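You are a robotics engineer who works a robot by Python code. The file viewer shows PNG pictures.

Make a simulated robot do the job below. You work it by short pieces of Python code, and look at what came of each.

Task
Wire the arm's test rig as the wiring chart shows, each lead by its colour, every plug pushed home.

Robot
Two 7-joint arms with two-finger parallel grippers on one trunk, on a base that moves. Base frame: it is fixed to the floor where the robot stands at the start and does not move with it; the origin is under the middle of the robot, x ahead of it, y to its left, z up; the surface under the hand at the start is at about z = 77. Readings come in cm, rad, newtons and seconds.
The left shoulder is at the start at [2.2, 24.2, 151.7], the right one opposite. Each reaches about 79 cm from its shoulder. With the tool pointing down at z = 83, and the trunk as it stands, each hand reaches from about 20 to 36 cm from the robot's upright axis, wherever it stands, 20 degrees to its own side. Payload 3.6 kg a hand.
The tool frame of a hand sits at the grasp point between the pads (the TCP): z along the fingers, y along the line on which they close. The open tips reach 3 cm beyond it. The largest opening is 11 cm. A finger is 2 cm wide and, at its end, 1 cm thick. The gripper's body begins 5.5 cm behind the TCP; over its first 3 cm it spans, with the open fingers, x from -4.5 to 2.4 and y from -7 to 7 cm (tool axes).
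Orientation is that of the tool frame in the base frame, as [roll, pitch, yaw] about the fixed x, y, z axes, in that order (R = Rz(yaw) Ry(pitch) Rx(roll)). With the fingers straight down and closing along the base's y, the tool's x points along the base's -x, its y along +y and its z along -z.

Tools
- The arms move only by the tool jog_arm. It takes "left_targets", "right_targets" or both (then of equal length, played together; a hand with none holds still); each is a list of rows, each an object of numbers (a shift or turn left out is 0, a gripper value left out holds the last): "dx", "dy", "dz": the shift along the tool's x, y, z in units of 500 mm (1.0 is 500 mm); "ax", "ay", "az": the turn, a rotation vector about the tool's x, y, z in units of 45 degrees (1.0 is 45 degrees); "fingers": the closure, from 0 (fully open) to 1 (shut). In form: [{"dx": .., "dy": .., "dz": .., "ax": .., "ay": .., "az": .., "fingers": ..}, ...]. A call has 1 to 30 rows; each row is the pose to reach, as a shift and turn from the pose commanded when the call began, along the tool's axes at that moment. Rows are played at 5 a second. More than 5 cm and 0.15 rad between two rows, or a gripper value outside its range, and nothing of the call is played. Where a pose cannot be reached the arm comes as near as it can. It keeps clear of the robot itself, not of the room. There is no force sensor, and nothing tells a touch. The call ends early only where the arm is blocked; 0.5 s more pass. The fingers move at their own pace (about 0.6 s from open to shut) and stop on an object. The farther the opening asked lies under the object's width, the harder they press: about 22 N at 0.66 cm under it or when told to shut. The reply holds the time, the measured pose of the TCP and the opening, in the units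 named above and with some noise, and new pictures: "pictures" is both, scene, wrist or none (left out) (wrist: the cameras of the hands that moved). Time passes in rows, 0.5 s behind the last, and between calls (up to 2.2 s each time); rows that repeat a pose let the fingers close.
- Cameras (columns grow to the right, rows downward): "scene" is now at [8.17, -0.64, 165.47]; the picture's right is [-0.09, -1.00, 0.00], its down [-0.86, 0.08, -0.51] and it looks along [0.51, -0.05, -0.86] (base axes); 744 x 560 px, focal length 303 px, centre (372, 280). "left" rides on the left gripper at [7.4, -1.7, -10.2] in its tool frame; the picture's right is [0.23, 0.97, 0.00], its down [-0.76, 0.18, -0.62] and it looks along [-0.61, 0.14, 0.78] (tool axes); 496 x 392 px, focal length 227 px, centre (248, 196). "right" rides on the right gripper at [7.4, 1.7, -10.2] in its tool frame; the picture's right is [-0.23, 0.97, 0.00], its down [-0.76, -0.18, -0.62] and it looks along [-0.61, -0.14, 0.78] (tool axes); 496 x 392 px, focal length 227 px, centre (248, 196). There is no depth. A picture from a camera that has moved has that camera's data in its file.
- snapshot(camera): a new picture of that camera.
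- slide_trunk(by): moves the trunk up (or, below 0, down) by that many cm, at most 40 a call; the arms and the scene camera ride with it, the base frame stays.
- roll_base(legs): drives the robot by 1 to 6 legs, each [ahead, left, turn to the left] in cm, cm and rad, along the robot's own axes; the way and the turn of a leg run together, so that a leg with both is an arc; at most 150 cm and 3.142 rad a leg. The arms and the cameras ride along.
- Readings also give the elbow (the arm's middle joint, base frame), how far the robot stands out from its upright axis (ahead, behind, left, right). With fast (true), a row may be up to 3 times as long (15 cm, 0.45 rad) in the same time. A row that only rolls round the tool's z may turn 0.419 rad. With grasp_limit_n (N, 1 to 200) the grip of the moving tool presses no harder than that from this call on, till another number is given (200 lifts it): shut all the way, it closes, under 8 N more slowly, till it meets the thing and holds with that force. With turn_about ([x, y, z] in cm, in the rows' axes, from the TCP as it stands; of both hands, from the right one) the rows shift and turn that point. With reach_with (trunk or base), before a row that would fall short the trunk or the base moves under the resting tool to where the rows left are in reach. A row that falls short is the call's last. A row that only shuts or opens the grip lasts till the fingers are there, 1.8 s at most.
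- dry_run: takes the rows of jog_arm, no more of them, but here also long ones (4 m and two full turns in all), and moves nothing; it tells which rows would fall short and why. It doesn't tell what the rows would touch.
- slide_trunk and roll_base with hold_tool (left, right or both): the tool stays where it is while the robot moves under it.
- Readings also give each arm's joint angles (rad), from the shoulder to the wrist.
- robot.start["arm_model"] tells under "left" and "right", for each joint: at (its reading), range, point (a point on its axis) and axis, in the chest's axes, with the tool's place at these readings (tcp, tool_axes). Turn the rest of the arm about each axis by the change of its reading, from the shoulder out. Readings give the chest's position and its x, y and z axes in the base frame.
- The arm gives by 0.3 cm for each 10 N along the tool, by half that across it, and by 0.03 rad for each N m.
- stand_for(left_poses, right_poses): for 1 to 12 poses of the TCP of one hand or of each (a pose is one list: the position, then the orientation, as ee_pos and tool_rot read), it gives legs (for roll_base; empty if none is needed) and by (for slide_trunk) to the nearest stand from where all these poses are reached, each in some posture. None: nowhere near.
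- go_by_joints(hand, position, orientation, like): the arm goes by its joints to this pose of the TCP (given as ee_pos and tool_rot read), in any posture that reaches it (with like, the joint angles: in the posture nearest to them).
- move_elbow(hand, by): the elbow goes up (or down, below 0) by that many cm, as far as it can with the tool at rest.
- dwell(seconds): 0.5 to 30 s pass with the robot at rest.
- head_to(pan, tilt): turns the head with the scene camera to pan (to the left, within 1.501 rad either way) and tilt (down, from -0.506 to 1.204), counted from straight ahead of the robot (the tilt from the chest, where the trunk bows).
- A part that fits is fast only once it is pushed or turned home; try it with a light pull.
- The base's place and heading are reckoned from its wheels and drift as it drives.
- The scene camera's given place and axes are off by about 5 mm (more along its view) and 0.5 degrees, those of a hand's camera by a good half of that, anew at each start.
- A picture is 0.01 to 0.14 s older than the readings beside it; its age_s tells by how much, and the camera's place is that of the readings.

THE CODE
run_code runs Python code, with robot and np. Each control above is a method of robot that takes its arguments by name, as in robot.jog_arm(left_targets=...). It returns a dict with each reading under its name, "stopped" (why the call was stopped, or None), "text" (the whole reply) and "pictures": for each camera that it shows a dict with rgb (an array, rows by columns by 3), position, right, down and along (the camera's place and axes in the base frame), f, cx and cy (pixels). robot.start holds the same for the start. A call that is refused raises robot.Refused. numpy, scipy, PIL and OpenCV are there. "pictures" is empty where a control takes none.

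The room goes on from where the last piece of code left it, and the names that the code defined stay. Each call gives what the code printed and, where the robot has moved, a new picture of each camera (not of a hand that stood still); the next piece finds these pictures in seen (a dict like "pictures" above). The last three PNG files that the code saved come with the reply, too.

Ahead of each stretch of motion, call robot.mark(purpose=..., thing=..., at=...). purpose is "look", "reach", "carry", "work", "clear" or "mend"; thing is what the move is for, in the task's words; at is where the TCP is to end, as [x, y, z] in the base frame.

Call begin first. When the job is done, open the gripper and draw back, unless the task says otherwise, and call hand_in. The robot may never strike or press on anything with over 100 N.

Request:
begin()

```text
The code runs in /workdir/runs/start0.
time: 0.0
left_ee_pos: [34.5, 5.37, 121.93]
left_tool_rot: [3.14, 0.0, -3.141]
left_finger_gap: 11.0
left_joint angles: [0.867, 0.33, -1.143, 1.936, 1.93, -2.464, 2.309]
left_elbow: [26.04, 31.77, 132.85]
right_ee_pos: [33.99, -29.87, 112.75]
right_tool_rot: [3.142, 0.0, -3.141]
right_finger_gap: 11.01
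right_joint angles: [0.087, -0.03, 0.208, 1.981, 1.23, -2.848, 1.052]
right_elbow: [7.58, -24.06, 121.13]
trunk travel left (down, up): [-63.0, 13.3]
robot x, y, heading: [0.43, -0.08, 0.0]
stands out: [40.4, 27.0, 38.3, 36.8]
chest position: [0.14, 0.04, 151.76]
chest axes: [[1.0, 0.0, -0.0045], [0.0, 1.0, 0.0], [0.0045, 0.0, 1.0]]
head pan, tilt: [-0.091, 1.031]
at 0 s; pictures: scene, right, left
```

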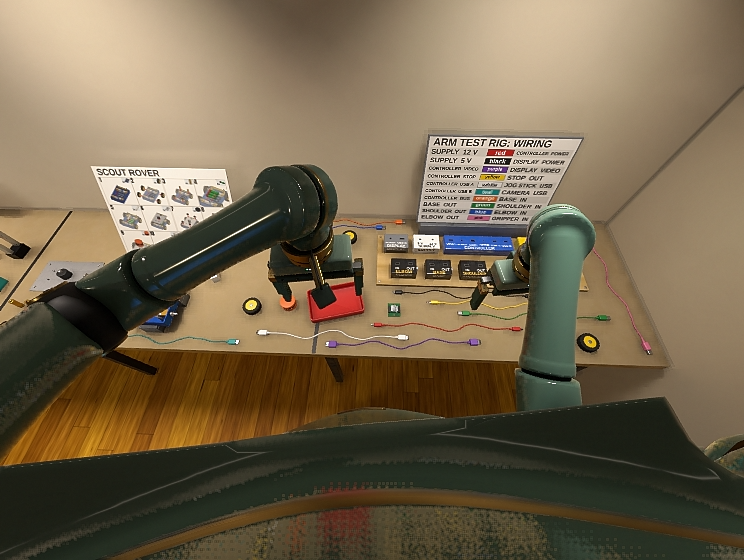

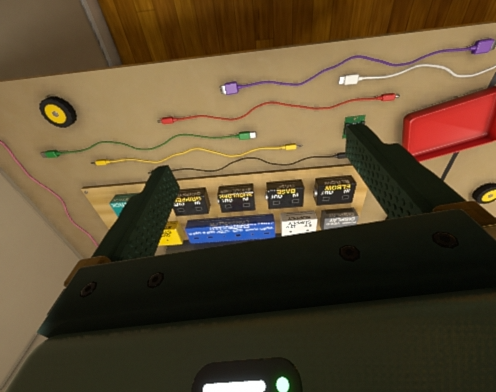

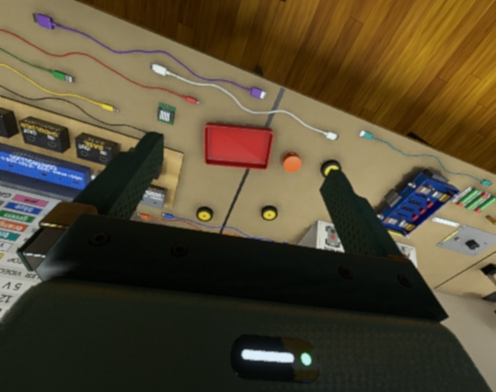

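```python
from PIL import Image
import cv2, json
print(robot.start.keys())
for k,v in robot.start.items():
    if k not in ('pictures','text'): print(k, v)
for k,v in robot.start['pictures'].items():
    print(k,{a:b for a,b in v.items() if a!='rgb'})
def crop(pic,box,s,name):
    rgb = pic['rgb'] if isinstance(pic,dict) else pic
    im=Image.fromarray(np.asarray(rgb).astype(np.uint8)).crop(box)
    im=im.resize((int(im.width*s),int(im.height*s)),Image.LANCZOS); im.save(name); return im
P=robot.start['pictures']
crop(P['scene'],(405,120,600,240),6,'a.png')
crop(P['scene'],(360,210,680,380),4,'b.png')
crop(P['right'],(0,20,496,260),3,'c.png')
```

```text
dict_keys(['stopped', 'text', 'time', 'left_ee_pos', 'left_tool_rot', 'left_finger_gap', 'left_joint angles', 'left_elbow', 'right_ee_pos', 'right_tool_rot', 'right_finger_gap', 'right_joint angles', 'right_elbow', 'trunk travel left (down, up)', 'robot x, y, heading', 'stands out', 'chest position', 'chest axes', 'head pan, tilt', 'pictures', 'arm_model'])
stopped None
time 0.0
left_ee_pos [34.5, 5.37, 121.93]
left_tool_rot [3.14, 0.0, -3.141]
left_finger_gap 11.0
left_joint angles [0.867, 0.33, -1.143, 1.936, 1.93, -2.464, 2.309]
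left_elbow [26.04, 31.77, 132.85]
right_ee_pos [33.99, -29.87, 112.75]
right_tool_rot [3.142, 0.0, -3.141]
right_finger_gap 11.01
right_joint angles [0.087, -0.03, 0.208, 1.981, 1.23, -2.848, 1.052]
right_elbow [7.58, -24.06, 121.13]
trunk travel left (down, up) [-63.0, 13.3]
robot x, y, heading [0.43, -0.08, 0.0]
stands out [40.4, 27.0, 38.3, 36.8]
chest position [0.14, 0.04, 151.76]
chest axes [[1.0, 0.0, -0.0045], [0.0, 1.0, 0.0], [0.0045, 0.0, 1.0]]
head pan, tilt [-0.091, 1.031]
arm_model {'left': {'at': [0.86656, 0.33057, -1.14249, 1.9354, 1.93016, -2.46493, 2.30872], 'range': [[-1.15192, 2.96706], [-0.40143, 2.56563], [-2.56563, 2.56563], [0.03491, 2.51327], [-2.86234, 2.86234], [-2.86234, 2.86234], [-3.00197, 3.00197]], 'point': [[1.95, 17.37, 0.02], [1.95, 24.18, 0.02], [8.7, 27.22, -5.71], [25.89, 31.79, -18.71], [30.25, 23.31, -17.15], [34.25, 5.3, -10.58], [34.27, 5.3, -16.08]], 'axis': [[0.0, -1.0, 0.0], [0.6472, 0.0, 0.7623], [-0.7211, -0.3245, 0.6122], [-0.486, -0.3929, -0.7807], [-0.2042, 0.9196, -0.3356], [-0.643, 0.5826, 0.4972], [-0.0044, 0.0003, 1.0]], 'slides': [False, False, False, False, False, False, False], 'tcp': [34.33, 5.29, -29.58], 'tool_axes': [[-1.0, -0.0002, -0.0044], [-0.0002, 1.0, -0.0003], [0.0044, -0.0003, -1.0]]}, 'right': {'at': [0.08796, -0.0295, 0.20839, 1.9813, 1.23098, -2.84785, 1.05331], 'range': [[-1.15192, 2.96706], [-0.40143, 2.56563], [-2.56563, 2.56563], [0.03491, 2.51327], [-2.86234, 2.86234], [-2.86234, 2.86234], [-3.00197, 3.00197]], 'point': [[1.95, -17.36, 0.03], [1.95, -24.16, 0.03], [2.78, -23.89, -9.29], [7.54, -23.85, -30.81], [16.83, -25.87, -29.04], [33.65, -29.81, -19.81], [33.67, -29.81, -25.31]], 'axis': [[0.0, -1.0, 0.0], [-0.9961, 0.0, -0.0881], [0.088, 0.0294, -0.9957], [-0.2036, -0.9779, -0.0469], [0.8589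, -0.2014, 0.4708], [0.7545, -0.4283, -0.4973], [0.0038, 0.0, -1.0]], 'slides': [False, False, False, False, False, False, False], 'tcp': [33.72, -29.81, -38.81], 'tool_axes': [[-1.0, 0.0, -0.0038], [-0.0001, 1.0, 0.0], [0.0038, 0.0, -1.0]]}}
scene {'position': array([  8.17,  -0.64, 165.47]), 'right': array([-0.091 , -0.9958,  0.    ]), 'down': array([-0.8551,  0.0782, -0.5126]), 'along': array([ 0.5105, -0.0467, -0.8586]), 'f': 302.6, 'cx': 372.0, 'cy': 280.0, 'age_s': 0.024}
right {'position': array([ 26.47, -28.02, 123.  ]), 'right': array([ 0.2277,  0.9738, -0.002 ]), 'down': array([ 0.7619, -0.1769,  0.623 ]), 'along': array([ 0.6063, -0.1434, -0.7822]), 'f': 226.8, 'cx': 248.0, 'cy': 196.0, 'age_s': 0.034}
left {'position': array([ 26.99,   3.52, 132.2 ]), 'right': array([-2.266e-01,  9.740e-01, -3.000e-04]), 'down': array([0.7625, 0.1777, 0.6221]), 'along': array([ 0.6059,  0.1408, -0.7829]), 'f': 226.8, 'cx': 248.0, 'cy': 196.0, 'age_s': 0.032}
at 0 s; pictures: a.png, b.png, c.png
```

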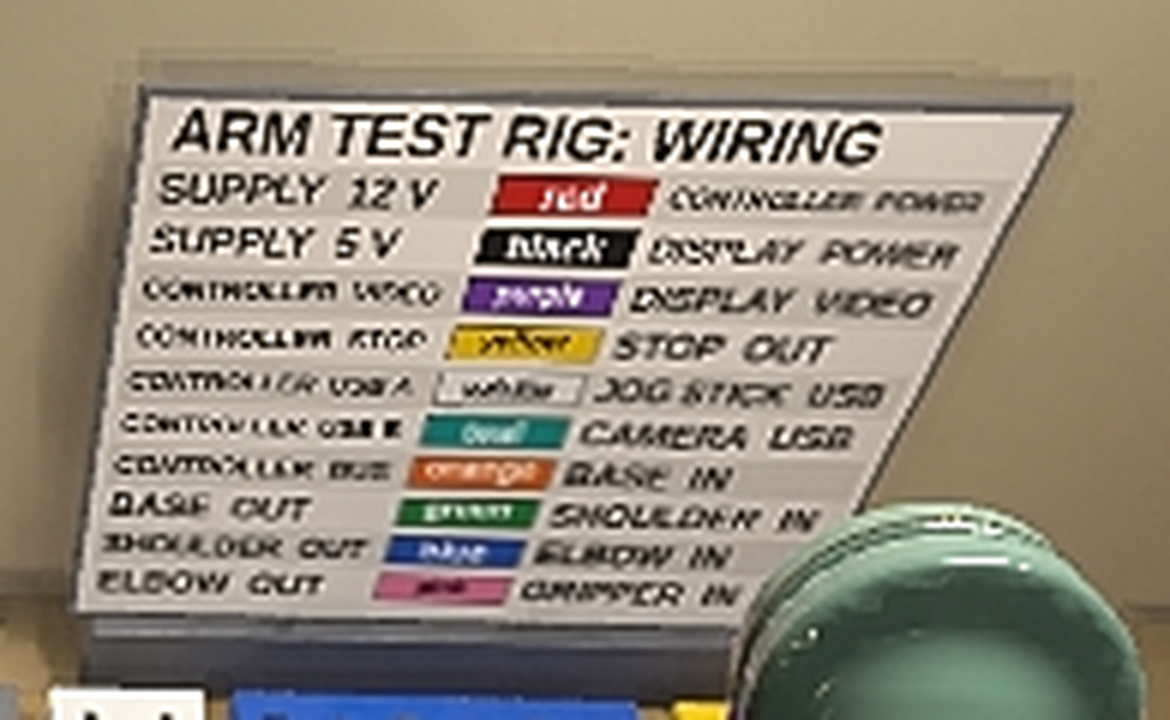

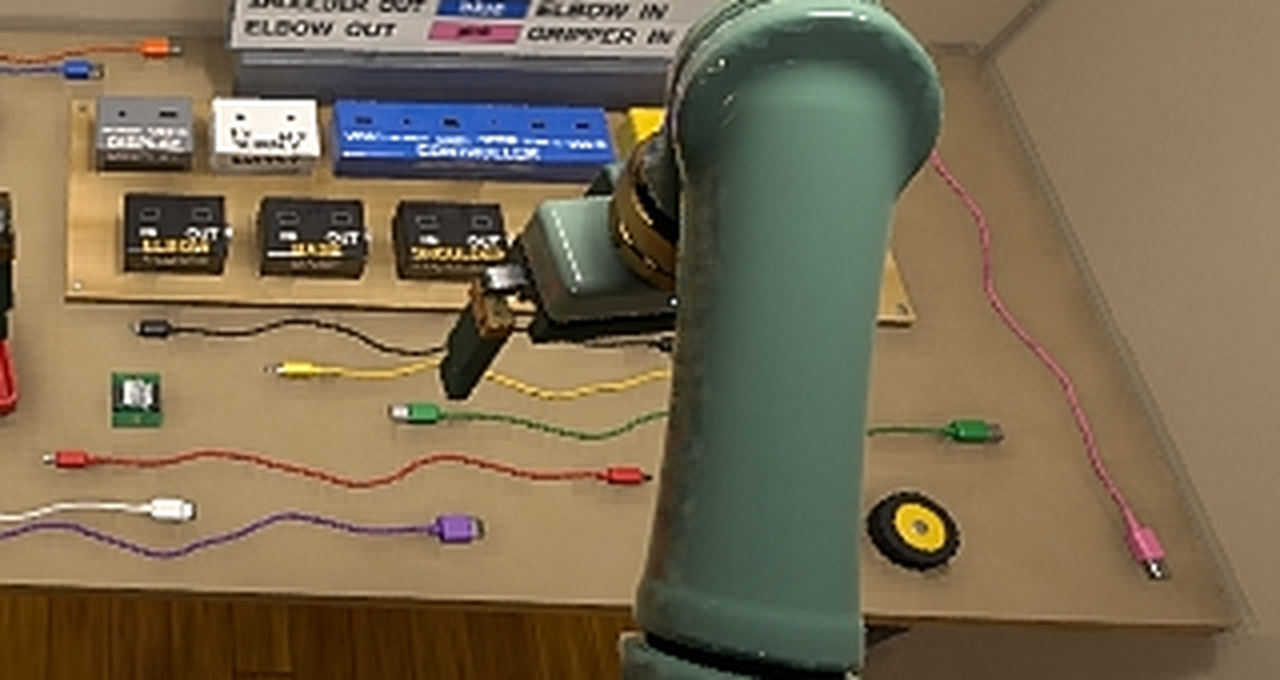

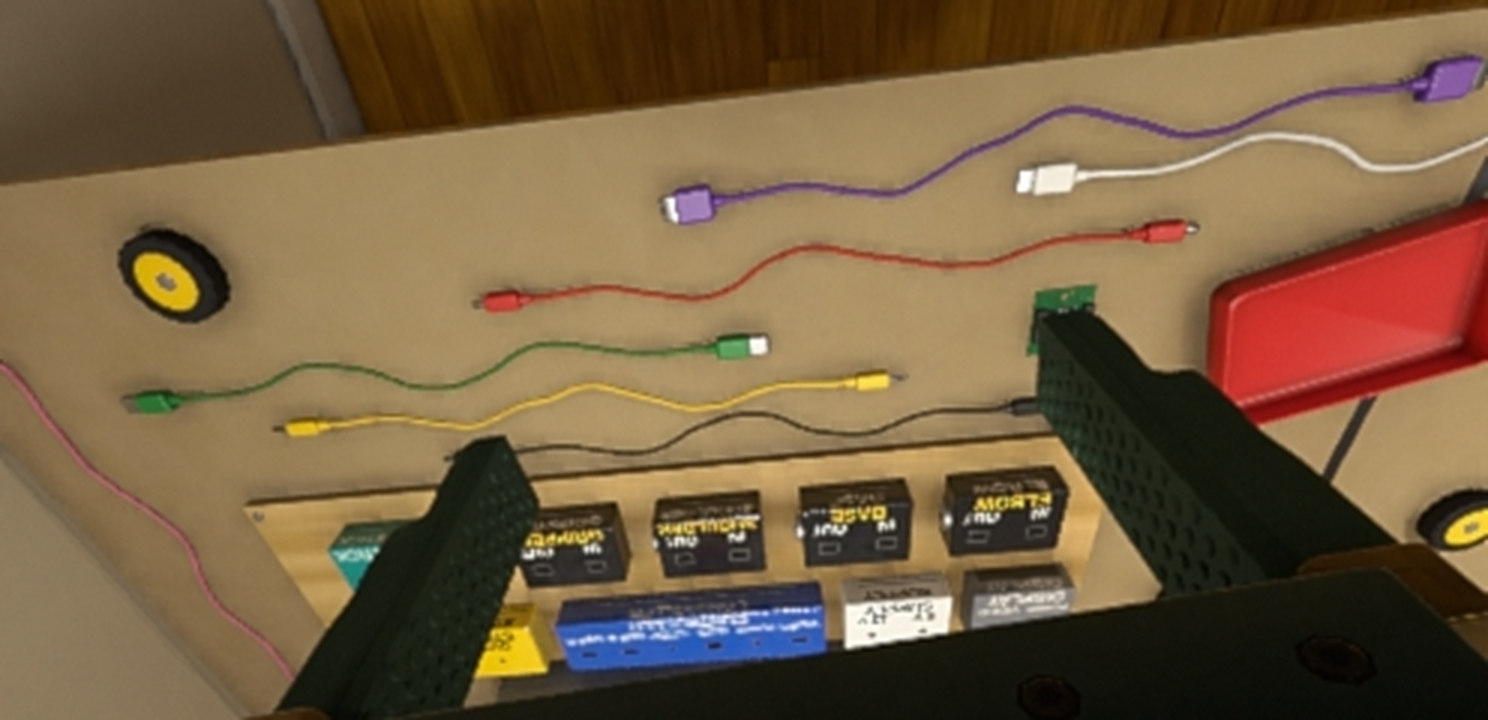

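```python
import time, os
from scipy.spatial.transform import Rotation as Rot
from scipy.optimize import least_squares
from PIL import ImageDraw
np.set_printoptions(precision=3,suppress=True,linewidth=150)
def camR(p): return np.array([p['right'],p['down'],p['along']],float).T
def ray(p,u,v):
    d=camR(p)@np.array([(u-p['cx'])/p['f'],(v-p['cy'])/p['f'],1.]); return d/np.linalg.norm(d)
def bp(p,u,v,z):
    d=ray(p,u,v); o=np.array(p['position'],float); return o+d*(z-o[2])/d[2]
def proj(p,X):
    q=(np.asarray(X,float)-np.array(p['position'],float))@camR(p)
    return np.stack([p['cx']+p['f']*q[...,0]/q[...,2],p['cy']+p['f']*q[...,1]/q[...,2]],-1)
def ortho(p,xr,yr,z,s,name=None,grid=5,interp=cv2.INTER_CUBIC):
    # x up, y to the left
    xs=xr[1]-(np.arange(int((xr[1]-xr[0])*s))+.5)/s; ys=yr[1]-(np.arange(int((yr[1]-yr[0])*s))+.5)/s
    X=np.stack([*np.meshgrid(xs,ys,indexing='ij'),np.full((len(xs),len(ys)),z)],-1)
    uv=proj(p,X).astype(np.float32)-0.5
    q=(X-np.array(p['position'],float))@camR(p)
    uv[q[...,2]<=0]=-100
    im=cv2.remap(np.ascontiguousarray(p['rgb']),uv[...,0],uv[...,1],interp)
    I=Image.fromarray(im); d=ImageDraw.Draw(I)
    if grid:
        for x in np.arange(np.ceil(xr[0]/grid)*grid,xr[1],grid):
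            r=(xr[1]-x)*s; d.line([(0,r),(8,r)],fill=(0,255,255)); d.text((10,r-5),f'{x:g}',fill=(0,255,255))
            for y in np.arange(np.ceil(yr[0]/grid)*grid,yr[1],grid):
                c=(yr[1]-y)*s; d.line([(c-1,r),(c+1,r)],fill=(0,255,255)); d.line([(c,r-1),(c,r+1)],fill=(0,255,255))
        for y in np.arange(np.ceil(yr[0]/grid)*grid,yr[1],grid):
            c=(yr[1]-y)*s; d.line([(c,0),(c,8)],fill=(0,255,255)); d.text((c-8,10),f'{y:g}',fill=(0,255,255))
    if name: I.save(name)
    return I
ortho(P['scene'],(20,95),(-100,70),77,9,'a.png')
ortho(P['right'],(20,95),(-100,20),77,12,'b.png')
ortho(P['left'],(20,95),(-50,70),77,12,'c.png')
print([m for m in dir(robot) if not m.startswith('_')])
print(robot.start['text'])
```

```text
['Refused', 'start']
time: 0.0
left_ee_pos: [34.5, 5.37, 121.93]
left_tool_rot: [3.14, 0.0, -3.141]
left_finger_gap: 11.0
left_joint angles: [0.867, 0.33, -1.143, 1.936, 1.93, -2.464, 2.309]
left_elbow: [26.04, 31.77, 132.85]
right_ee_pos: [33.99, -29.87, 112.75]
right_tool_rot: [3.142, 0.0, -3.141]
right_finger_gap: 11.01
right_joint angles: [0.087, -0.03, 0.208, 1.981, 1.23, -2.848, 1.052]
right_elbow: [7.58, -24.06, 121.13]
trunk travel left (down, up): [-63.0, 13.3]
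robot x, y, heading: [0.43, -0.08, 0.0]
stands out: [40.4, 27.0, 38.3, 36.8]
chest position: [0.14, 0.04, 151.76]
chest axes: [[1.0, 0.0, -0.0045], [0.0, 1.0, 0.0], [0.0045, 0.0, 1.0]]
head pan, tilt: [-0.091, 1.031]
at 0 s; pictures: a.png, b.png, c.png
```

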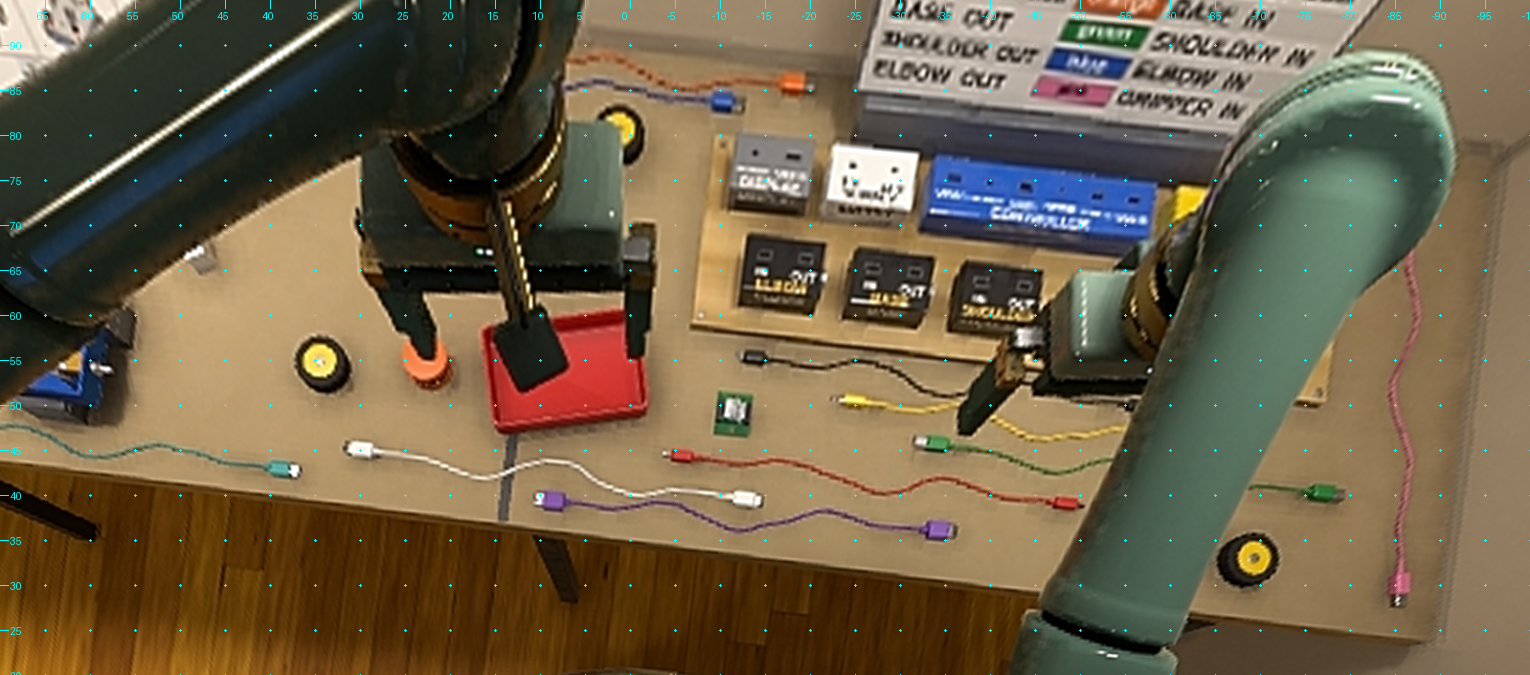

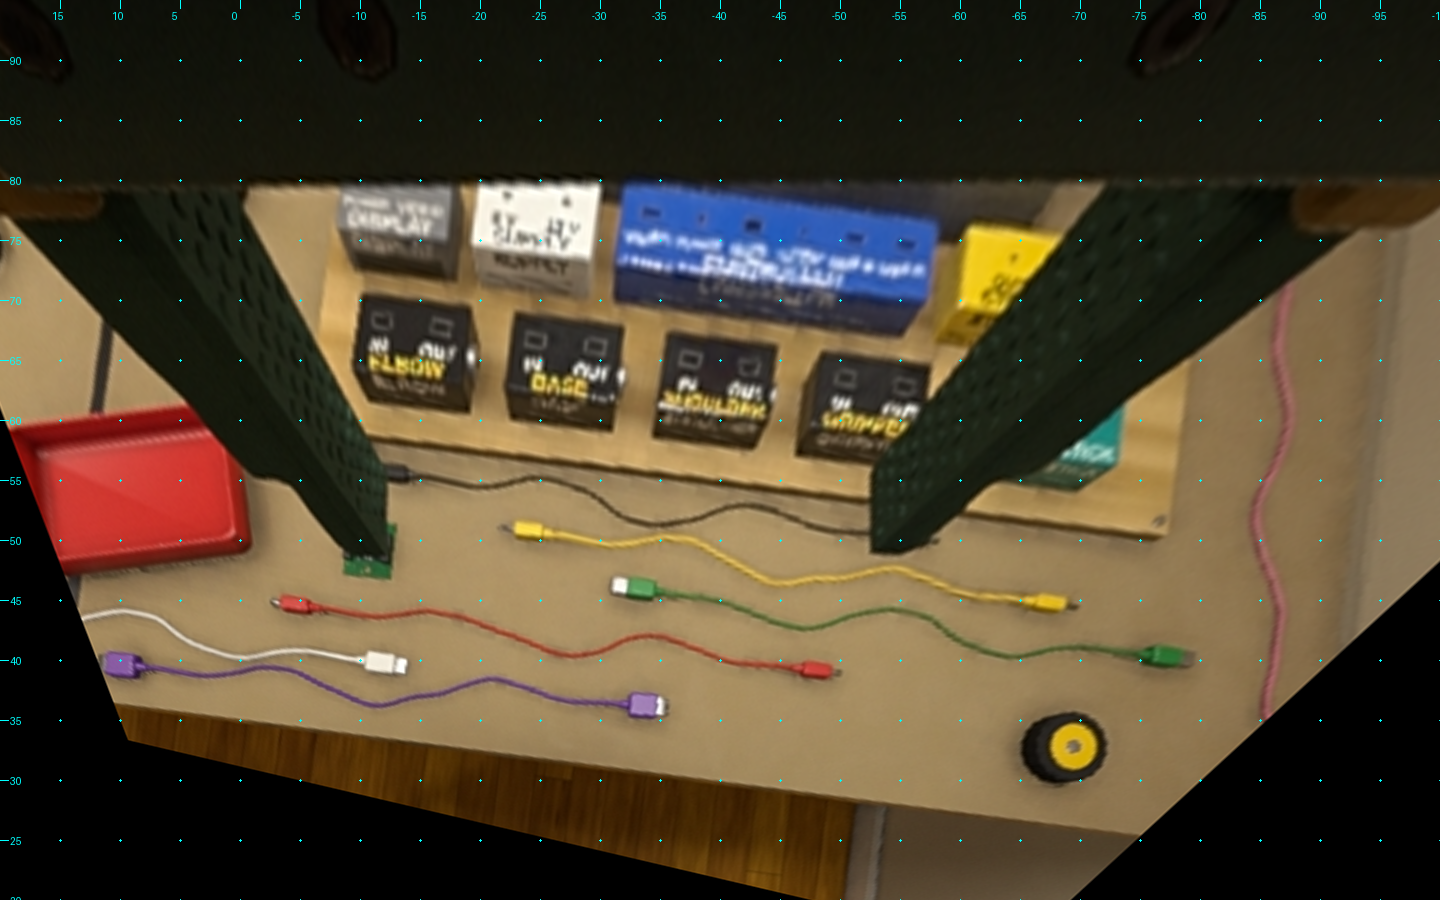

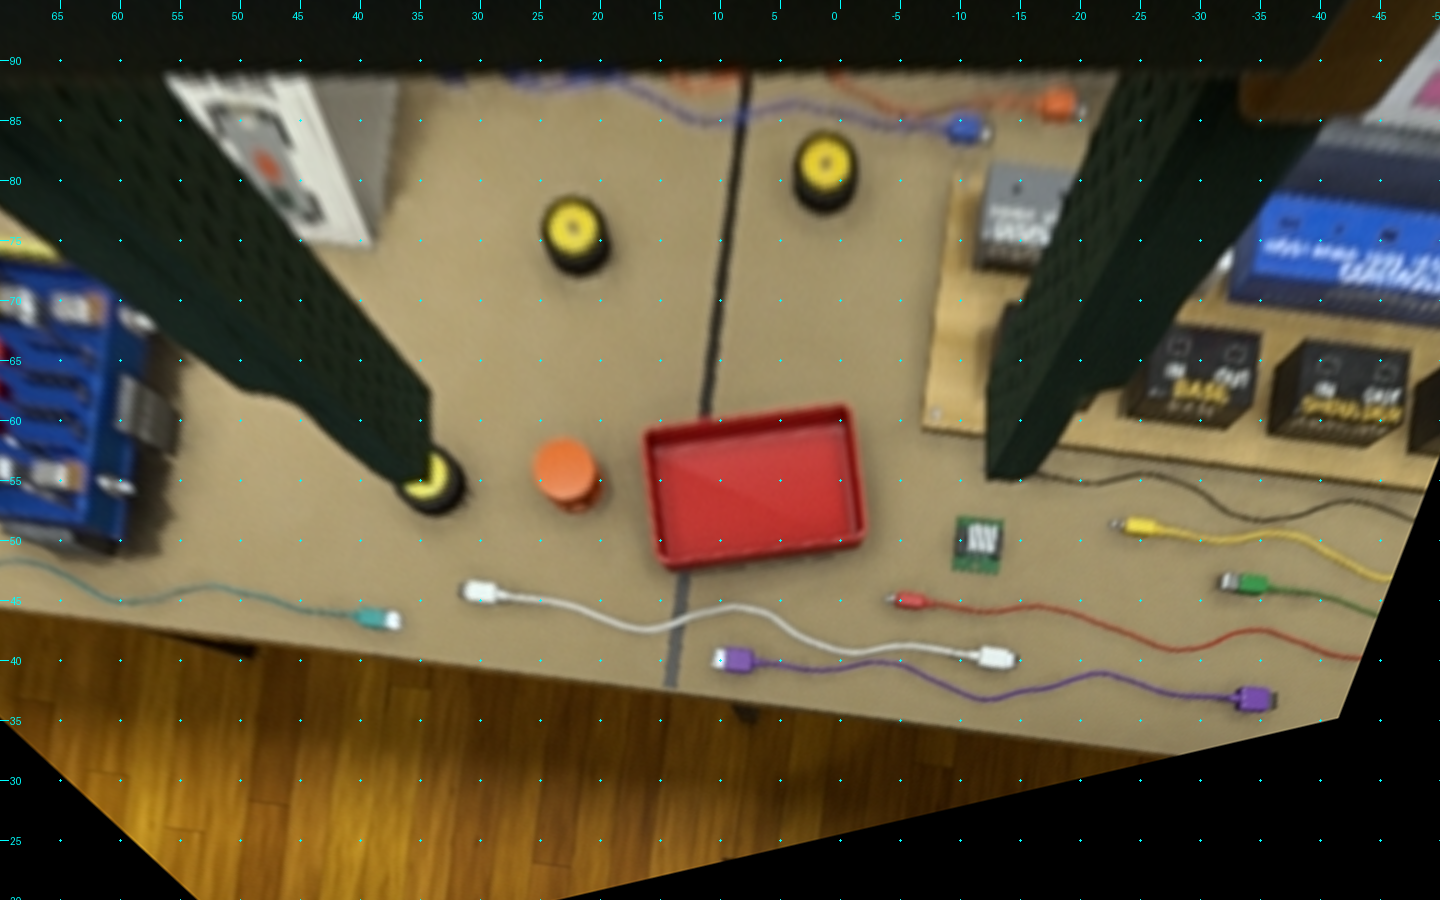

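```python
rs=[robot.snapshot(camera='right') for i in range(6)]
print(rs[0]['text']); print(rs[0].keys())
for r in rs:
    p=r['pictures']['right']; print(r.get('time'),r.get('right_ee_pos'),r.get('right_tool_rot'),p['position'],p['along'])
st=np.stack([r['pictures']['right']['rgb'] for r in rs]).astype(float)
print('pix noise',st.std(0).mean())
avg=st.mean(0).astype(np.uint8)
crop(avg,(80,140,400,250),5,'a.png')
import sys; print(sys.version, os.cpu_count())
```

```text
taken
dict_keys(['stopped', 'text', 'taken', 'pictures'])
None None None [ 26.47 -28.02 123.  ] [ 0.606 -0.143 -0.782]
None None None [ 26.47 -28.02 123.  ] [ 0.606 -0.143 -0.782]
None None None [ 26.47 -28.02 123.  ] [ 0.606 -0.143 -0.782]
None None None [ 26.47 -28.02 123.  ] [ 0.606 -0.143 -0.782]
None None None [ 26.47 -28.02 123.  ] [ 0.606 -0.143 -0.782]
None None None [ 26.47 -28.02 123.  ] [ 0.606 -0.143 -0.782]
pix noise 3.7670525571215965
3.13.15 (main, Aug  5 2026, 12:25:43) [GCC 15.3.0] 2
at 0 s; pictures: a.png
```

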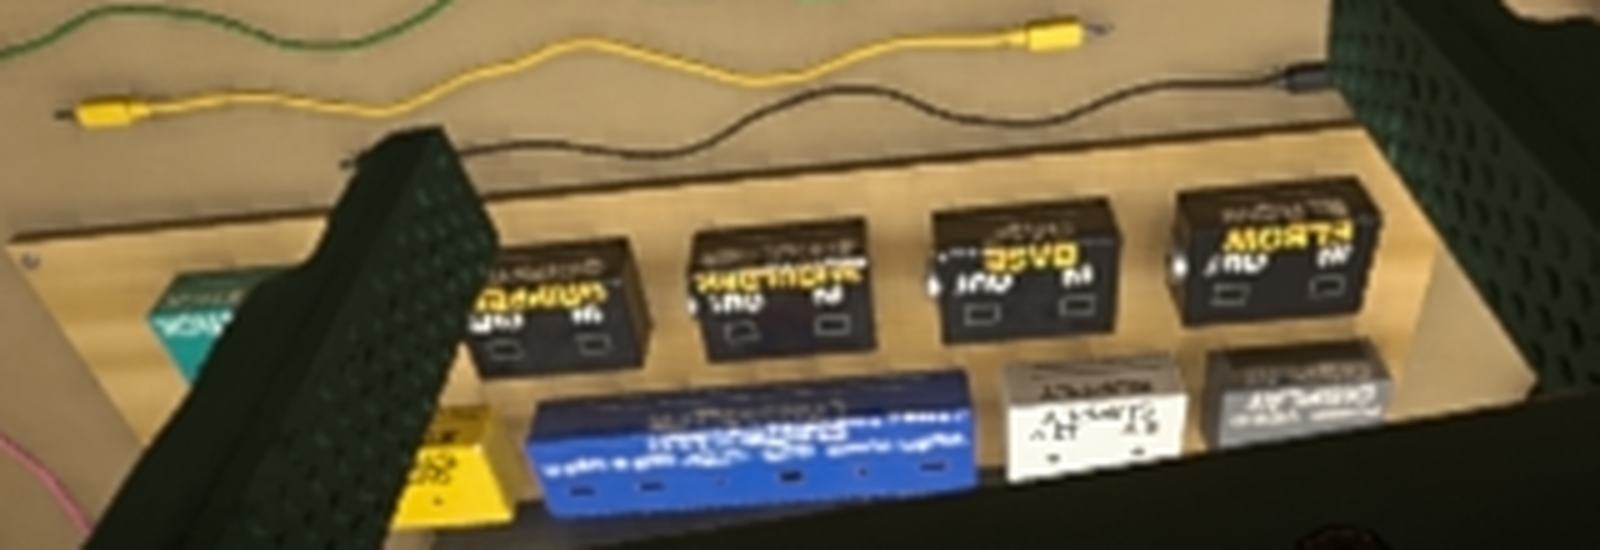

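```python
def avgshot(cam,n=8):
    rs=[robot.snapshot(camera=cam)['pictures'][cam] for i in range(n)]
    p=dict(rs[0]); p['rgb']=np.clip(np.mean([r['rgb'] for r in rs],0)+.5,0,255).astype(np.uint8); return p
S0={c:avgshot(c) for c in ('scene','left','right')}
def rpy(R): return Rot.from_matrix(R).as_euler('xyz')
def Rm(e): return Rot.from_euler('xyz',e).as_matrix()
def Rz(a): return Rot.from_euler('z',a).as_matrix()
def tilt(yaw,a):
    # tool leaning so that the fingers point a (rad) from straight down toward heading yaw; camera on the low side for a>0
    z=np.array([np.sin(a),0,-np.cos(a)]); y=np.array([0,1.,0]); x=np.cross(y,z)
    return Rz(yaw)@np.array([x,y,z]).T
def graspR(plug_yaw,a):
    # fingers point toward plug's heading, camera on the high side
    return tilt(plug_yaw+np.pi,-a)
th=-0.12
def pose(p,R): return [float(v) for v in p]+[float(v) for v in rpy(R)]
Ri=tilt(th,np.pi/4); print(Ri, graspR(np.pi/2,np.pi/4))
tests={'insL':dict(left_poses=[pose((73,-14,86),Ri),pose((69,-45,86),Ri)]),
'insR':dict(right_poses=[pose((71,-26,86),Ri),pose((66,-70,86),Ri)]),
'both':dict(left_poses=[pose((73,-14,86),Ri),pose((69,-45,86),Ri),pose((44.5,-7,80),graspR(np.pi/2+th,np.pi/4))],right_poses=[pose((71,-26,86),Ri),pose((66,-70,86),Ri),pose((39,-46,80),graspR(-np.pi/2+th,np.pi/4))]),
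'blue':dict(left_poses=[pose((89,30,80),graspR(np.pi/2+th,np.pi/4))],right_poses=[pose((84,-8,80),graspR(-np.pi/2+th,np.pi/4))])}
for k,t in tests.items():
    try:
        r=robot.stand_for(**t); print(k,r['text'])
    except Exception as e: print(k,'ERR',e)
crop(S0['scene'],(0,130,744,460),2,'a.png')
crop(S0['right'],(0,0,496,260),3,'b.png')
crop(S0['left'],(0,0,496,260),3,'c.png')
```

```text
[[-0.702  0.12   0.702]
 [ 0.085  0.993 -0.085]
 [-0.707  0.    -0.707]] [[ 0.     1.     0.   ]
 [ 0.707 -0.     0.707]
 [ 0.707  0.    -0.707]]
insL legs: [[22.5, -30.0, 0.0]]
by: -40.0
insR legs: [[7.5, -7.5, 0.0]]
by: -50.0
both legs: [[7.5, -30.0, 0.0]]
by: -50.0
blue legs: None
by: None
at 0 s; pictures: scene, a.png, b.png, c.png
```

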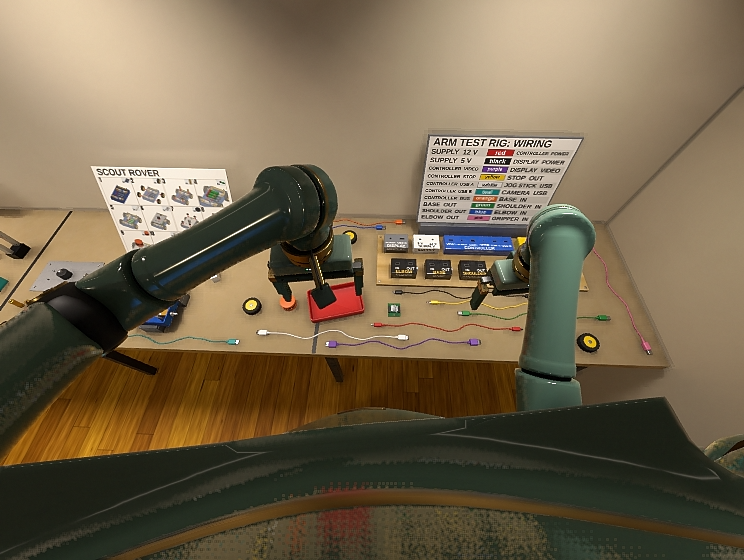

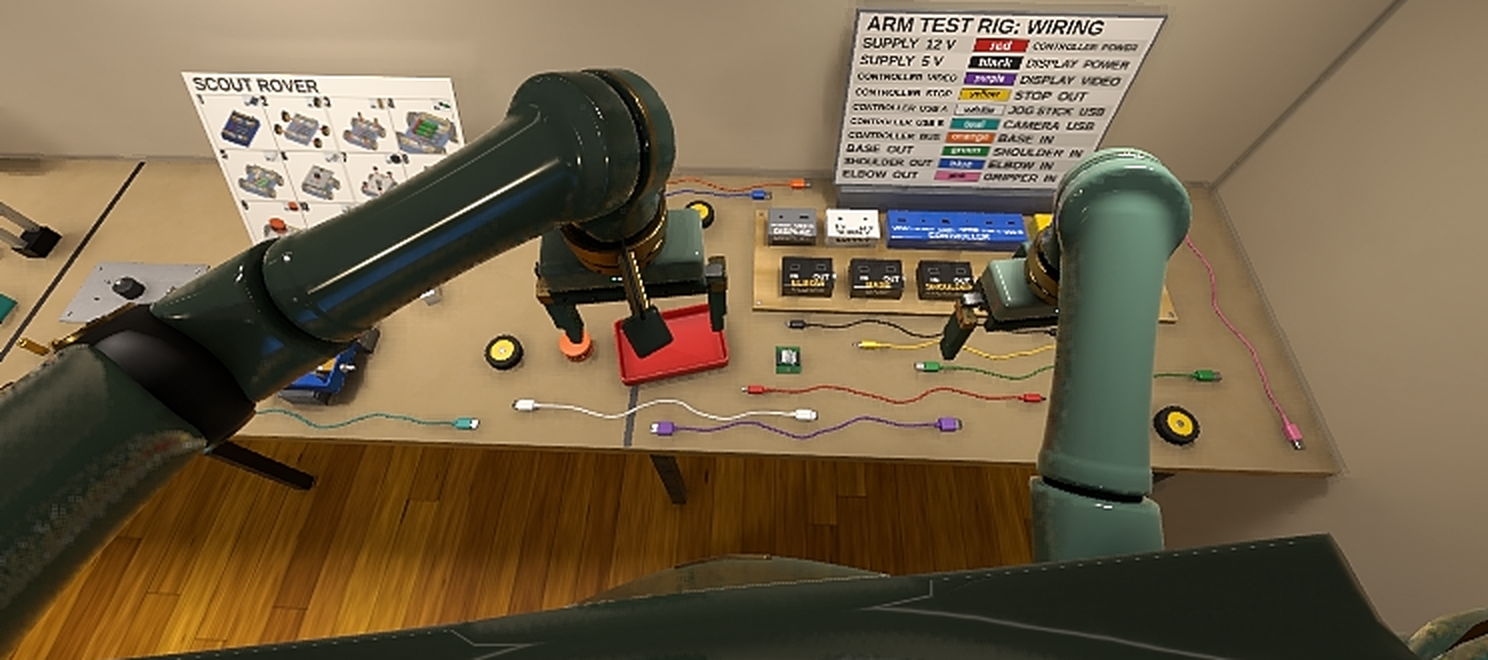

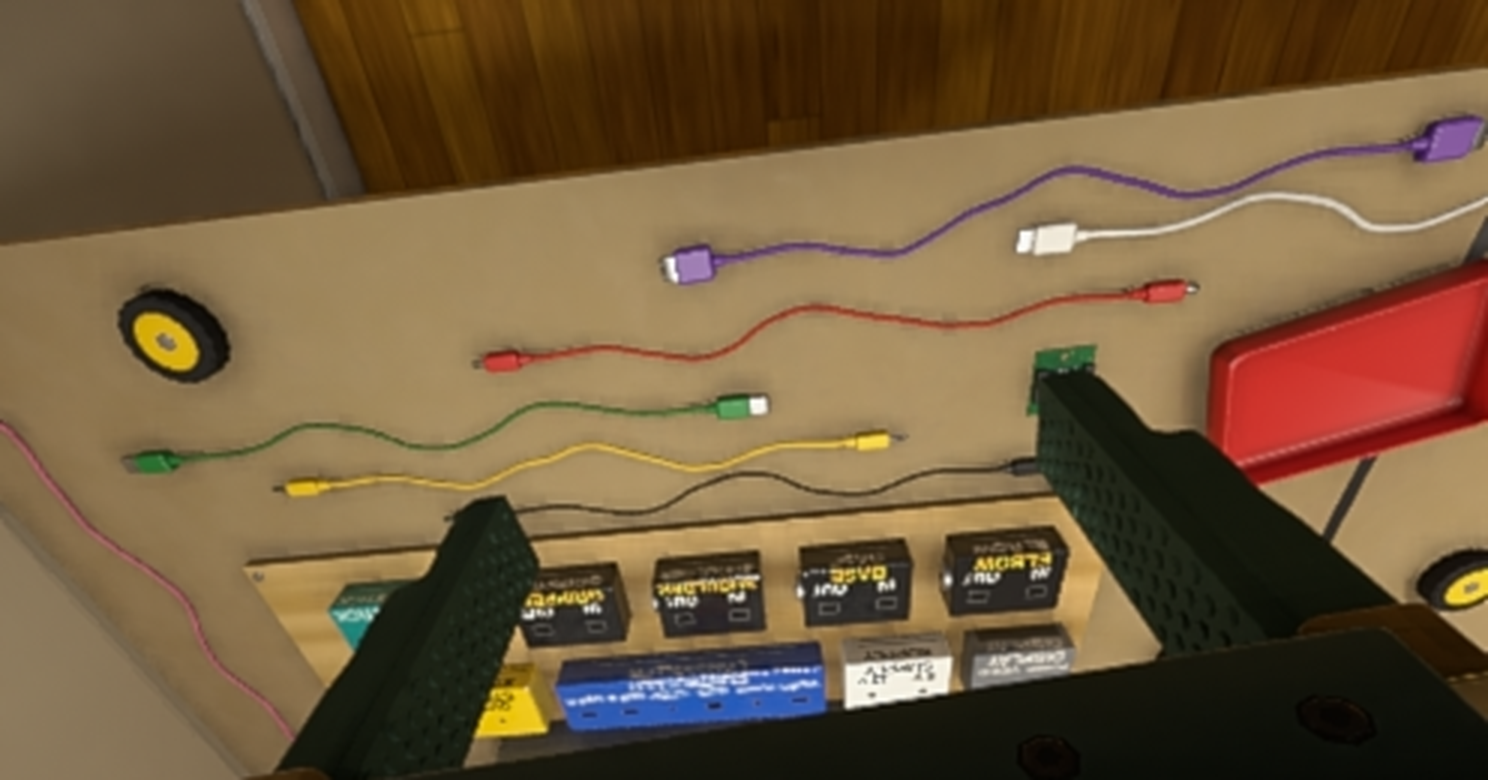

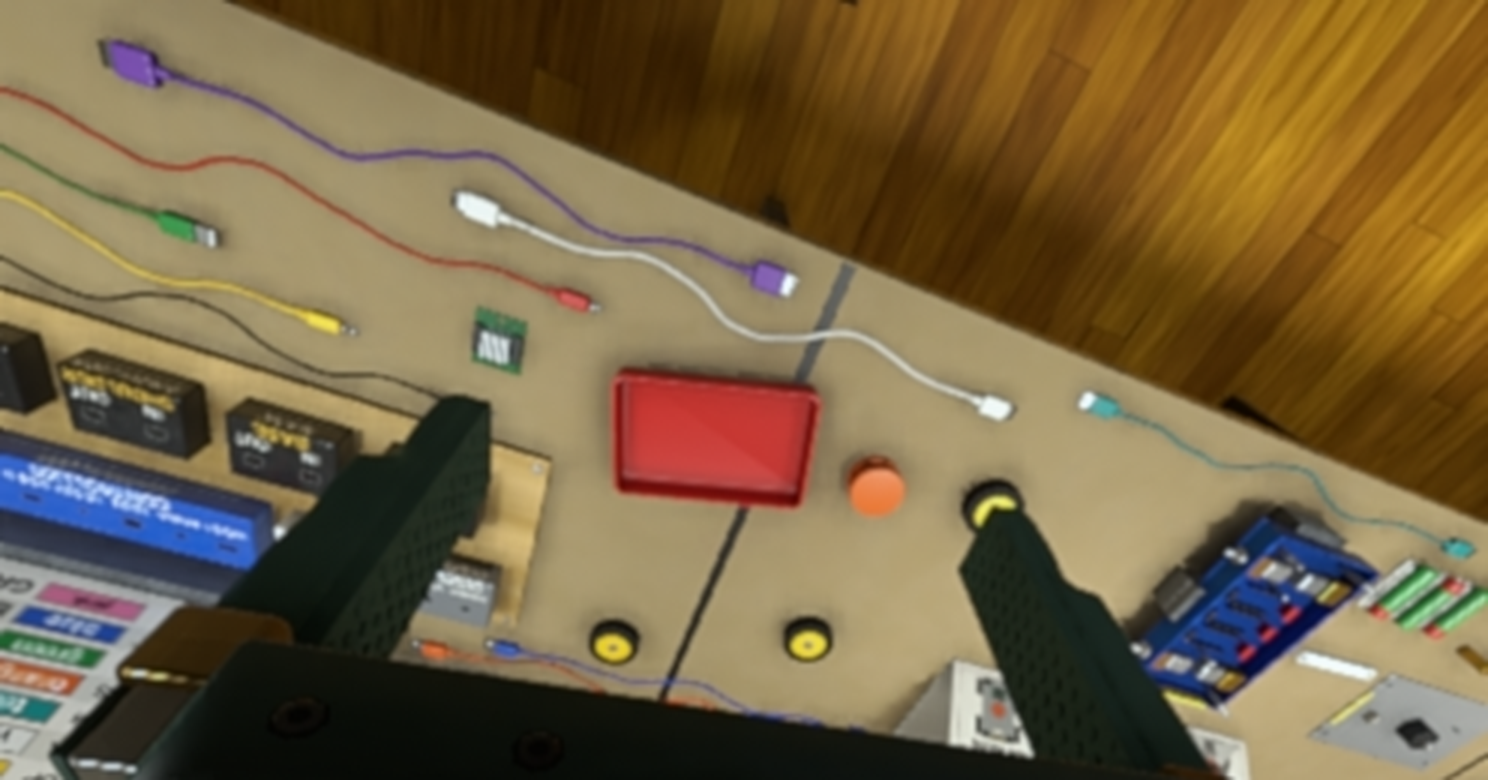

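```python
AM=robot.start['arm_model']
def fk(side,q,full=False):
    m=AM[side]; R=np.eye(3); t=np.zeros(3); pts=[];axs=[]
    for i in range(7):
        a=np.array(m['axis'][i]); a/=np.linalg.norm(a); p=np.array(m['point'][i])
        pts.append(R@p+t); axs.append(R@a)
        Ri=Rot.from_rotvec(a*(q[i]-m['at'][i])).as_matrix()
        t=R@(p-Ri@p)+t; R=R@Ri
    P_=R@np.array(m['tcp'])+t; RT=R@np.array(m['tool_axes']).T
    return (P_,RT,np.array(pts),np.array(axs)) if full else (P_,RT)
for s in ('left','right'):
    p,R,pts,ax=fk(s,np.zeros(7),True); print(s,p,'\n',R,'\n',np.hstack([pts,ax]))
Rf=tilt(0,np.pi/2)
t0=time.time()
for z in (140,120,110,100,90,80,70):
    lo,hi=70,130; best=None
    for it in range(6):
        x=(lo+hi)/2
        r=robot.stand_for(right_poses=[pose((x,-24.2,z),Rf)])
        if r['legs'] is not None and len(r['legs'])==0: lo=x; best=r['by']
        else: hi=x; last=(r['legs'],r['by'])
    print(z,lo,best,last,round(time.time()-t0,1))
```

```text
left [  1.99   24.17  -78.974] 
 [[-1. -0.  0.]
 [-0.  1. -0.]
 [-0. -0. -1.]] 
 [[  1.95   17.37    0.02    0.     -1.      0.   ]
 [  1.95   24.18    0.02    1.      0.      0.   ]
 [  1.954  24.182  -9.341  -0.      0.      1.   ]
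 [  4.885  24.18  -31.177   0.     -1.      0.   ]
 [  1.974  24.184 -40.39   -0.      0.      1.   ]
 [  1.981  24.183 -59.974  -0.     -0.866   0.5  ]
 [  1.984  24.178 -65.474  -0.      0.      1.   ]]
right [  1.962 -24.161 -78.984] 
 [[-1.  0.  0.]
 [ 0.  1. -0.]
 [-0. -0. -1.]] 
 [[  1.95  -17.36    0.03    0.     -1.      0.   ]
 [  1.95  -24.16    0.03   -1.      0.     -0.   ]
 [  1.958 -24.166  -9.331   0.     -0.     -1.   ]
 [  4.872 -24.169 -31.177  -0.     -1.      0.   ]
 [  1.957 -24.17  -40.398   0.     -0.     -1.   ]
 [  1.96  -24.161 -59.984  -0.     -0.866  -0.5  ]
 [  1.961 -24.16  -65.484   0.     -0.     -1.   ]]
code5:20: UserWarning: Gimbal lock detected. Setting third angle to zero since it is not possible to uniquely determine all angles.
  r=robot.stand_for(right_poses=[pose((x,-24.2,z),Rf)])
140 70 None ([[7.5, 0.0, 0.0]], 0.0) 1.7
120 73.75 -30.0 ([[7.5, 0.0, 0.0]], -20.0) 3.1
110 71.875 -30.0 ([[7.5, 0.0, 0.0]], -20.0) 4.7
100 85.0 -60.0 ([[7.5, 0.0, 0.0]], -50.0) 6.5
90 85.9375 -60.0 ([[7.5, 0.0, 0.0]], -50.0) 8.3
80 85.0 -60.0 ([[0.0, 0.0, 0.262]], -60.0) 10.1
70 82.1875 -60.0 ([[0.0, 0.0, 0.262]], -60.0) 11.8
at 0 s; pictures: scene
```

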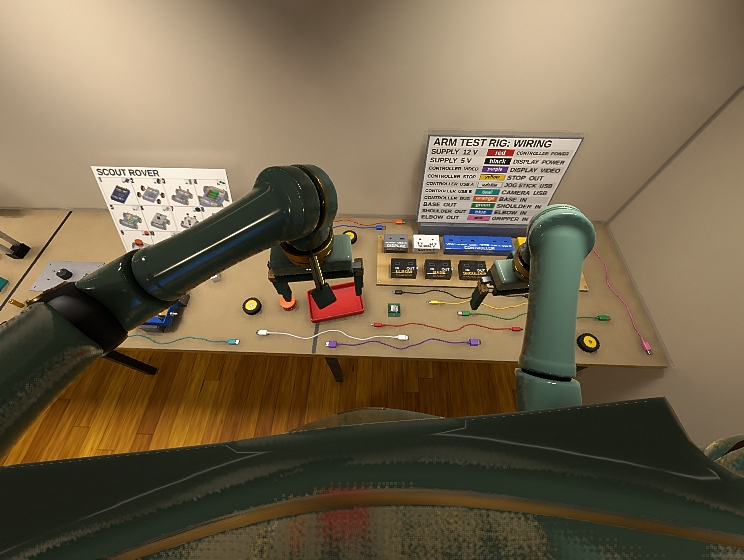

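```python
import warnings; warnings.filterwarnings('ignore')
def rv(a,t):
    a=np.asarray(a,float); K=np.array([[0,-a[2],a[1]],[a[2],0,-a[0]],[-a[1],a[0],0]]); return np.eye(3)+np.sin(t)*K+(1-np.cos(t))*K@K
def unit(v): v=np.asarray(v,float); return v/np.linalg.norm(v)
def pk1(a,u,v):
    u=u-a*(a@u); v=v-a*(a@v); return np.arctan2(a@np.cross(u,v),u@v)
def pk2(a1,a2,u,v):
    # R(a1,t1)R(a2,t2)u=v
    c=a1@a2; al=(c*(a2@u)-a1@v)/(c*c-1); be=(c*(a1@v)-a2@u)/(c*c-1); x=np.cross(a1,a2)
    g2=(u@u-al*al-be*be-2*al*be*c)/(x@x)
    if g2<0: return []
    return [(pk1(a1,z,v),pk1(a2,u,z)) for z in (al*a1+be*a2+s*np.sqrt(g2)*x for s in (1,-1))]
def dec3(a1,a2,a3,R):
    out=[]
    for t1,t2 in pk2(a1,a2,a3,R@a3):
        M=(rv(a1,t1)@rv(a2,t2)).T@R; w=unit(np.cross(a3,[1,.3,.2])); out.append((t1,t2,pk1(a3,w,M@w)))
    return out
ZA={'left':np.array([[0,-1,0],[1,0,0],[0,0,1],[0,-1,0],[0,0,1],[0,-.8660254,.5],[0,0,1]],float),
    'right':np.array([[0,-1,0],[-1,0,0],[0,0,-1],[0,-1,0],[0,0,-1],[0,-.8660254,-.5],[0,0,-1]],float)}
RNG=np.array(AM['left']['range']); R0t=np.diag([-1.,1,-1])
U0=np.array([2.925,0,-31.2]); F0=np.array([-2.91,0,-28.8])
def ik(side,p,R,phi):
    # p,R in chest frame; phi: elbow swivel, 0 = down, + = outward
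    sg=1 if side=='left' else -1; A=ZA[side]; S=np.array([1.95,24.17*sg,0.02])
    W=p-R[:,2]*19.0; d=np.linalg.norm(W-S); lu=np.linalg.norm(U0); lf=np.linalg.norm(F0)
    c=(d*d-lu*lu-lf*lf)/(2*lu*lf)
    if abs(c)>1: return []
    q4=np.arccos(c)+np.arccos(U0@F0/lu/lf)
    w0=U0+rv(A[3],q4)@F0; n0=unit(w0); e0=unit(U0-n0*(U0@n0))
    n=unit(W-S); dn=np.array([0,0,-1.]); e=unit(dn-n*(dn@n)); e=rv(n,sg*phi)@e
    Ru=np.array([n,e,np.cross(n,e)]).T@np.array([n0,e0,np.cross(n0,e0)])
    E=S+Ru@U0; out=[]
    for a in dec3(A[0],A[1],A[2],Ru):
        Rw=(Ru@rv(A[3],q4)).T@R@R0t.T
        for b in dec3(A[4],A[5],A[6],Rw):
            q=np.array([*a,q4,*b]); m=np.min(np.minimum(q-RNG[:,0],RNG[:,1]-q))
            if m>-0.3: out.append((q,E,m))
    return out
TH=-0.125
def show(side,pT,RT,base,h,phis=(0.2,0.6,1.0,1.4)):
    for phi in phis:
        for q,E,m in ik(side,np.array(pT)-np.array([base[0],base[1],h]),RT,phi):
            print('  phi',phi,'q',np.round(q,2),'E',np.round(E+[base[0],base[1],h],0),'m',round(m,2))
b=(14,-22); h=124
a=np.pi/4
for nm,side,pT,RT in [('L grasp','left',(45,-3,80),graspR(np.pi/2,a)),('L ins','left',(72.5,-19,86),tilt(0,a)),('R grasp','right',(44.6,-40,80),graspR(-np.pi/2,a)),('R ins','right',(72.5,-30,86),tilt(0,a)),('R ins front','right',(62,-30,86),tilt(0,a))]:
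    print(nm); show(side,pT,RT,b,h)
q=ik('left',*fk('left',AM['left']['at']),1.2); print(q)
```

```text
L grasp
  phi 1.4 q [ 0.93  0.33 -1.79  1.6   1.93 -2.65  0.99] E [ 40.  10. 105.] m 0.22
  phi 1.4 q [ 0.93  0.33 -1.79  1.6   2.86  2.65  1.93] E [ 40.  10. 105.] m -0.0
L ins
  phi 0.2 q [ 0.56 -0.15 -0.56  1.12  0.05 -1.2   1.01] E [34. -4. 99.] m 0.26
  phi 0.2 q [ 0.56 -0.15 -0.56  1.12  2.53  1.2  -2.79] E [34. -4. 99.] m 0.21
  phi 0.6 q [ 0.7   0.01 -0.89  1.12  0.27 -1.25  1.27] E [ 37.   0. 101.] m 0.41
  phi 0.6 q [ 0.7   0.01 -0.89  1.12  2.72  1.25 -2.56] E [ 37.   0. 101.] m 0.14
  phi 1.0 q [ 0.88  0.1  -1.25  1.12  0.48 -1.24  1.52] E [ 41.   3. 105.] m 0.51
  phi 1.0 q [ 0.88  0.1  -1.25  1.12  2.94  1.24 -2.3 ] E [ 41.   3. 105.] m -0.07
  phi 1.4 q [ 1.08  0.13 -1.62  1.12  0.66 -1.17  1.75] E [ 43.   3. 109.] m 0.53
  phi 1.4 q [ 1.08  0.13 -1.62  1.12 -3.12  1.17 -2.03] E [ 43.   3. 109.] m -0.26
R grasp
  phi 1.4 q [ 0.93  0.3  -1.81  1.59  1.95 -2.65  1.02] E [ 40. -53. 105.] m 0.21
  phi 1.4 q [ 0.93  0.3  -1.81  1.59  2.88  2.65  1.95] E [ 40. -53. 105.] m -0.02
R ins
  phi 0.2 q [ 0.5  -0.06 -0.48  1.24  0.12 -1.21  0.9 ] E [ 33. -43.  98.] m 0.34
  phi 0.2 q [ 0.5  -0.06 -0.48  1.24  2.6   1.21 -2.91] E [ 33. -43.  98.] m 0.09
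  phi 0.6 q [ 0.64  0.12 -0.82  1.24  0.31 -1.24  1.18] E [ 36. -48. 100.] m 0.52
  phi 0.6 q [ 0.64  0.12 -0.82  1.24  2.76  1.24 -2.65] E [ 36. -48. 100.] m 0.1
  phi 1.0 q [ 0.83  0.24 -1.18  1.24  0.49 -1.23  1.45] E [ 40. -51. 104.] m 0.64
  phi 1.0 q [ 0.83  0.24 -1.18  1.24  2.95  1.23 -2.36] E [ 40. -51. 104.] m -0.09
  phi 1.4 q [ 1.05  0.28 -1.57  1.24  0.64 -1.16  1.71] E [ 43. -52. 109.] m 0.68
  phi 1.4 q [ 1.05  0.28 -1.57  1.24 -3.13  1.16 -2.07] E [ 43. -52. 109.] m -0.27
R ins front
  phi 0.2 q [ 0.22  0.05 -0.59  1.7   0.13 -1.43  1.05] E [ 25. -46.  94.] m 0.45
  phi 0.2 q [ 0.22  0.05 -0.59  1.7   2.45  1.43 -2.91] E [ 25. -46.  94.] m 0.09
  phi 0.6 q [ 0.42  0.27 -0.9   1.7   0.31 -1.52  1.4 ] E [ 30. -52.  97.] m 0.67
  phi 0.6 q [ 0.42  0.27 -0.9   1.7   2.56  1.52 -2.62] E [ 30. -52.  97.] m 0.3
  phi 1.0 q [ 0.69  0.4  -1.27  1.7   0.48 -1.54  1.74] E [ 36. -56. 102.] m 0.8
  phi 1.0 q [ 0.69  0.4  -1.27  1.7   2.72  1.54 -2.31] E [ 36. -56. 102.] m 0.15
  phi 1.4 q [ 1.    0.43 -1.67  1.7   0.62 -1.5   2.04] E [ 41. -57. 108.] m 0.81
  phi 1.4 q [ 1.    0.43 -1.67  1.7   2.89  1.5  -1.97] E [ 41. -57. 108.] m -0.03
[(array([ 1.071,  0.393, -1.37 ,  1.936,  1.872, -2.138,  2.2  ]), array([ 28.489,  33.481, -13.801]), np.float64(0.5775598226621581)), (array([ 1.071,  0.393, -1.37 ,  1.936, -2.748,  2.138, -2.42 ]), array([ 28.489,  33.481, -13.801]), np.float64(0.11462229487519915))]
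at 0 s; pictures: none, as the robot has not moved
```

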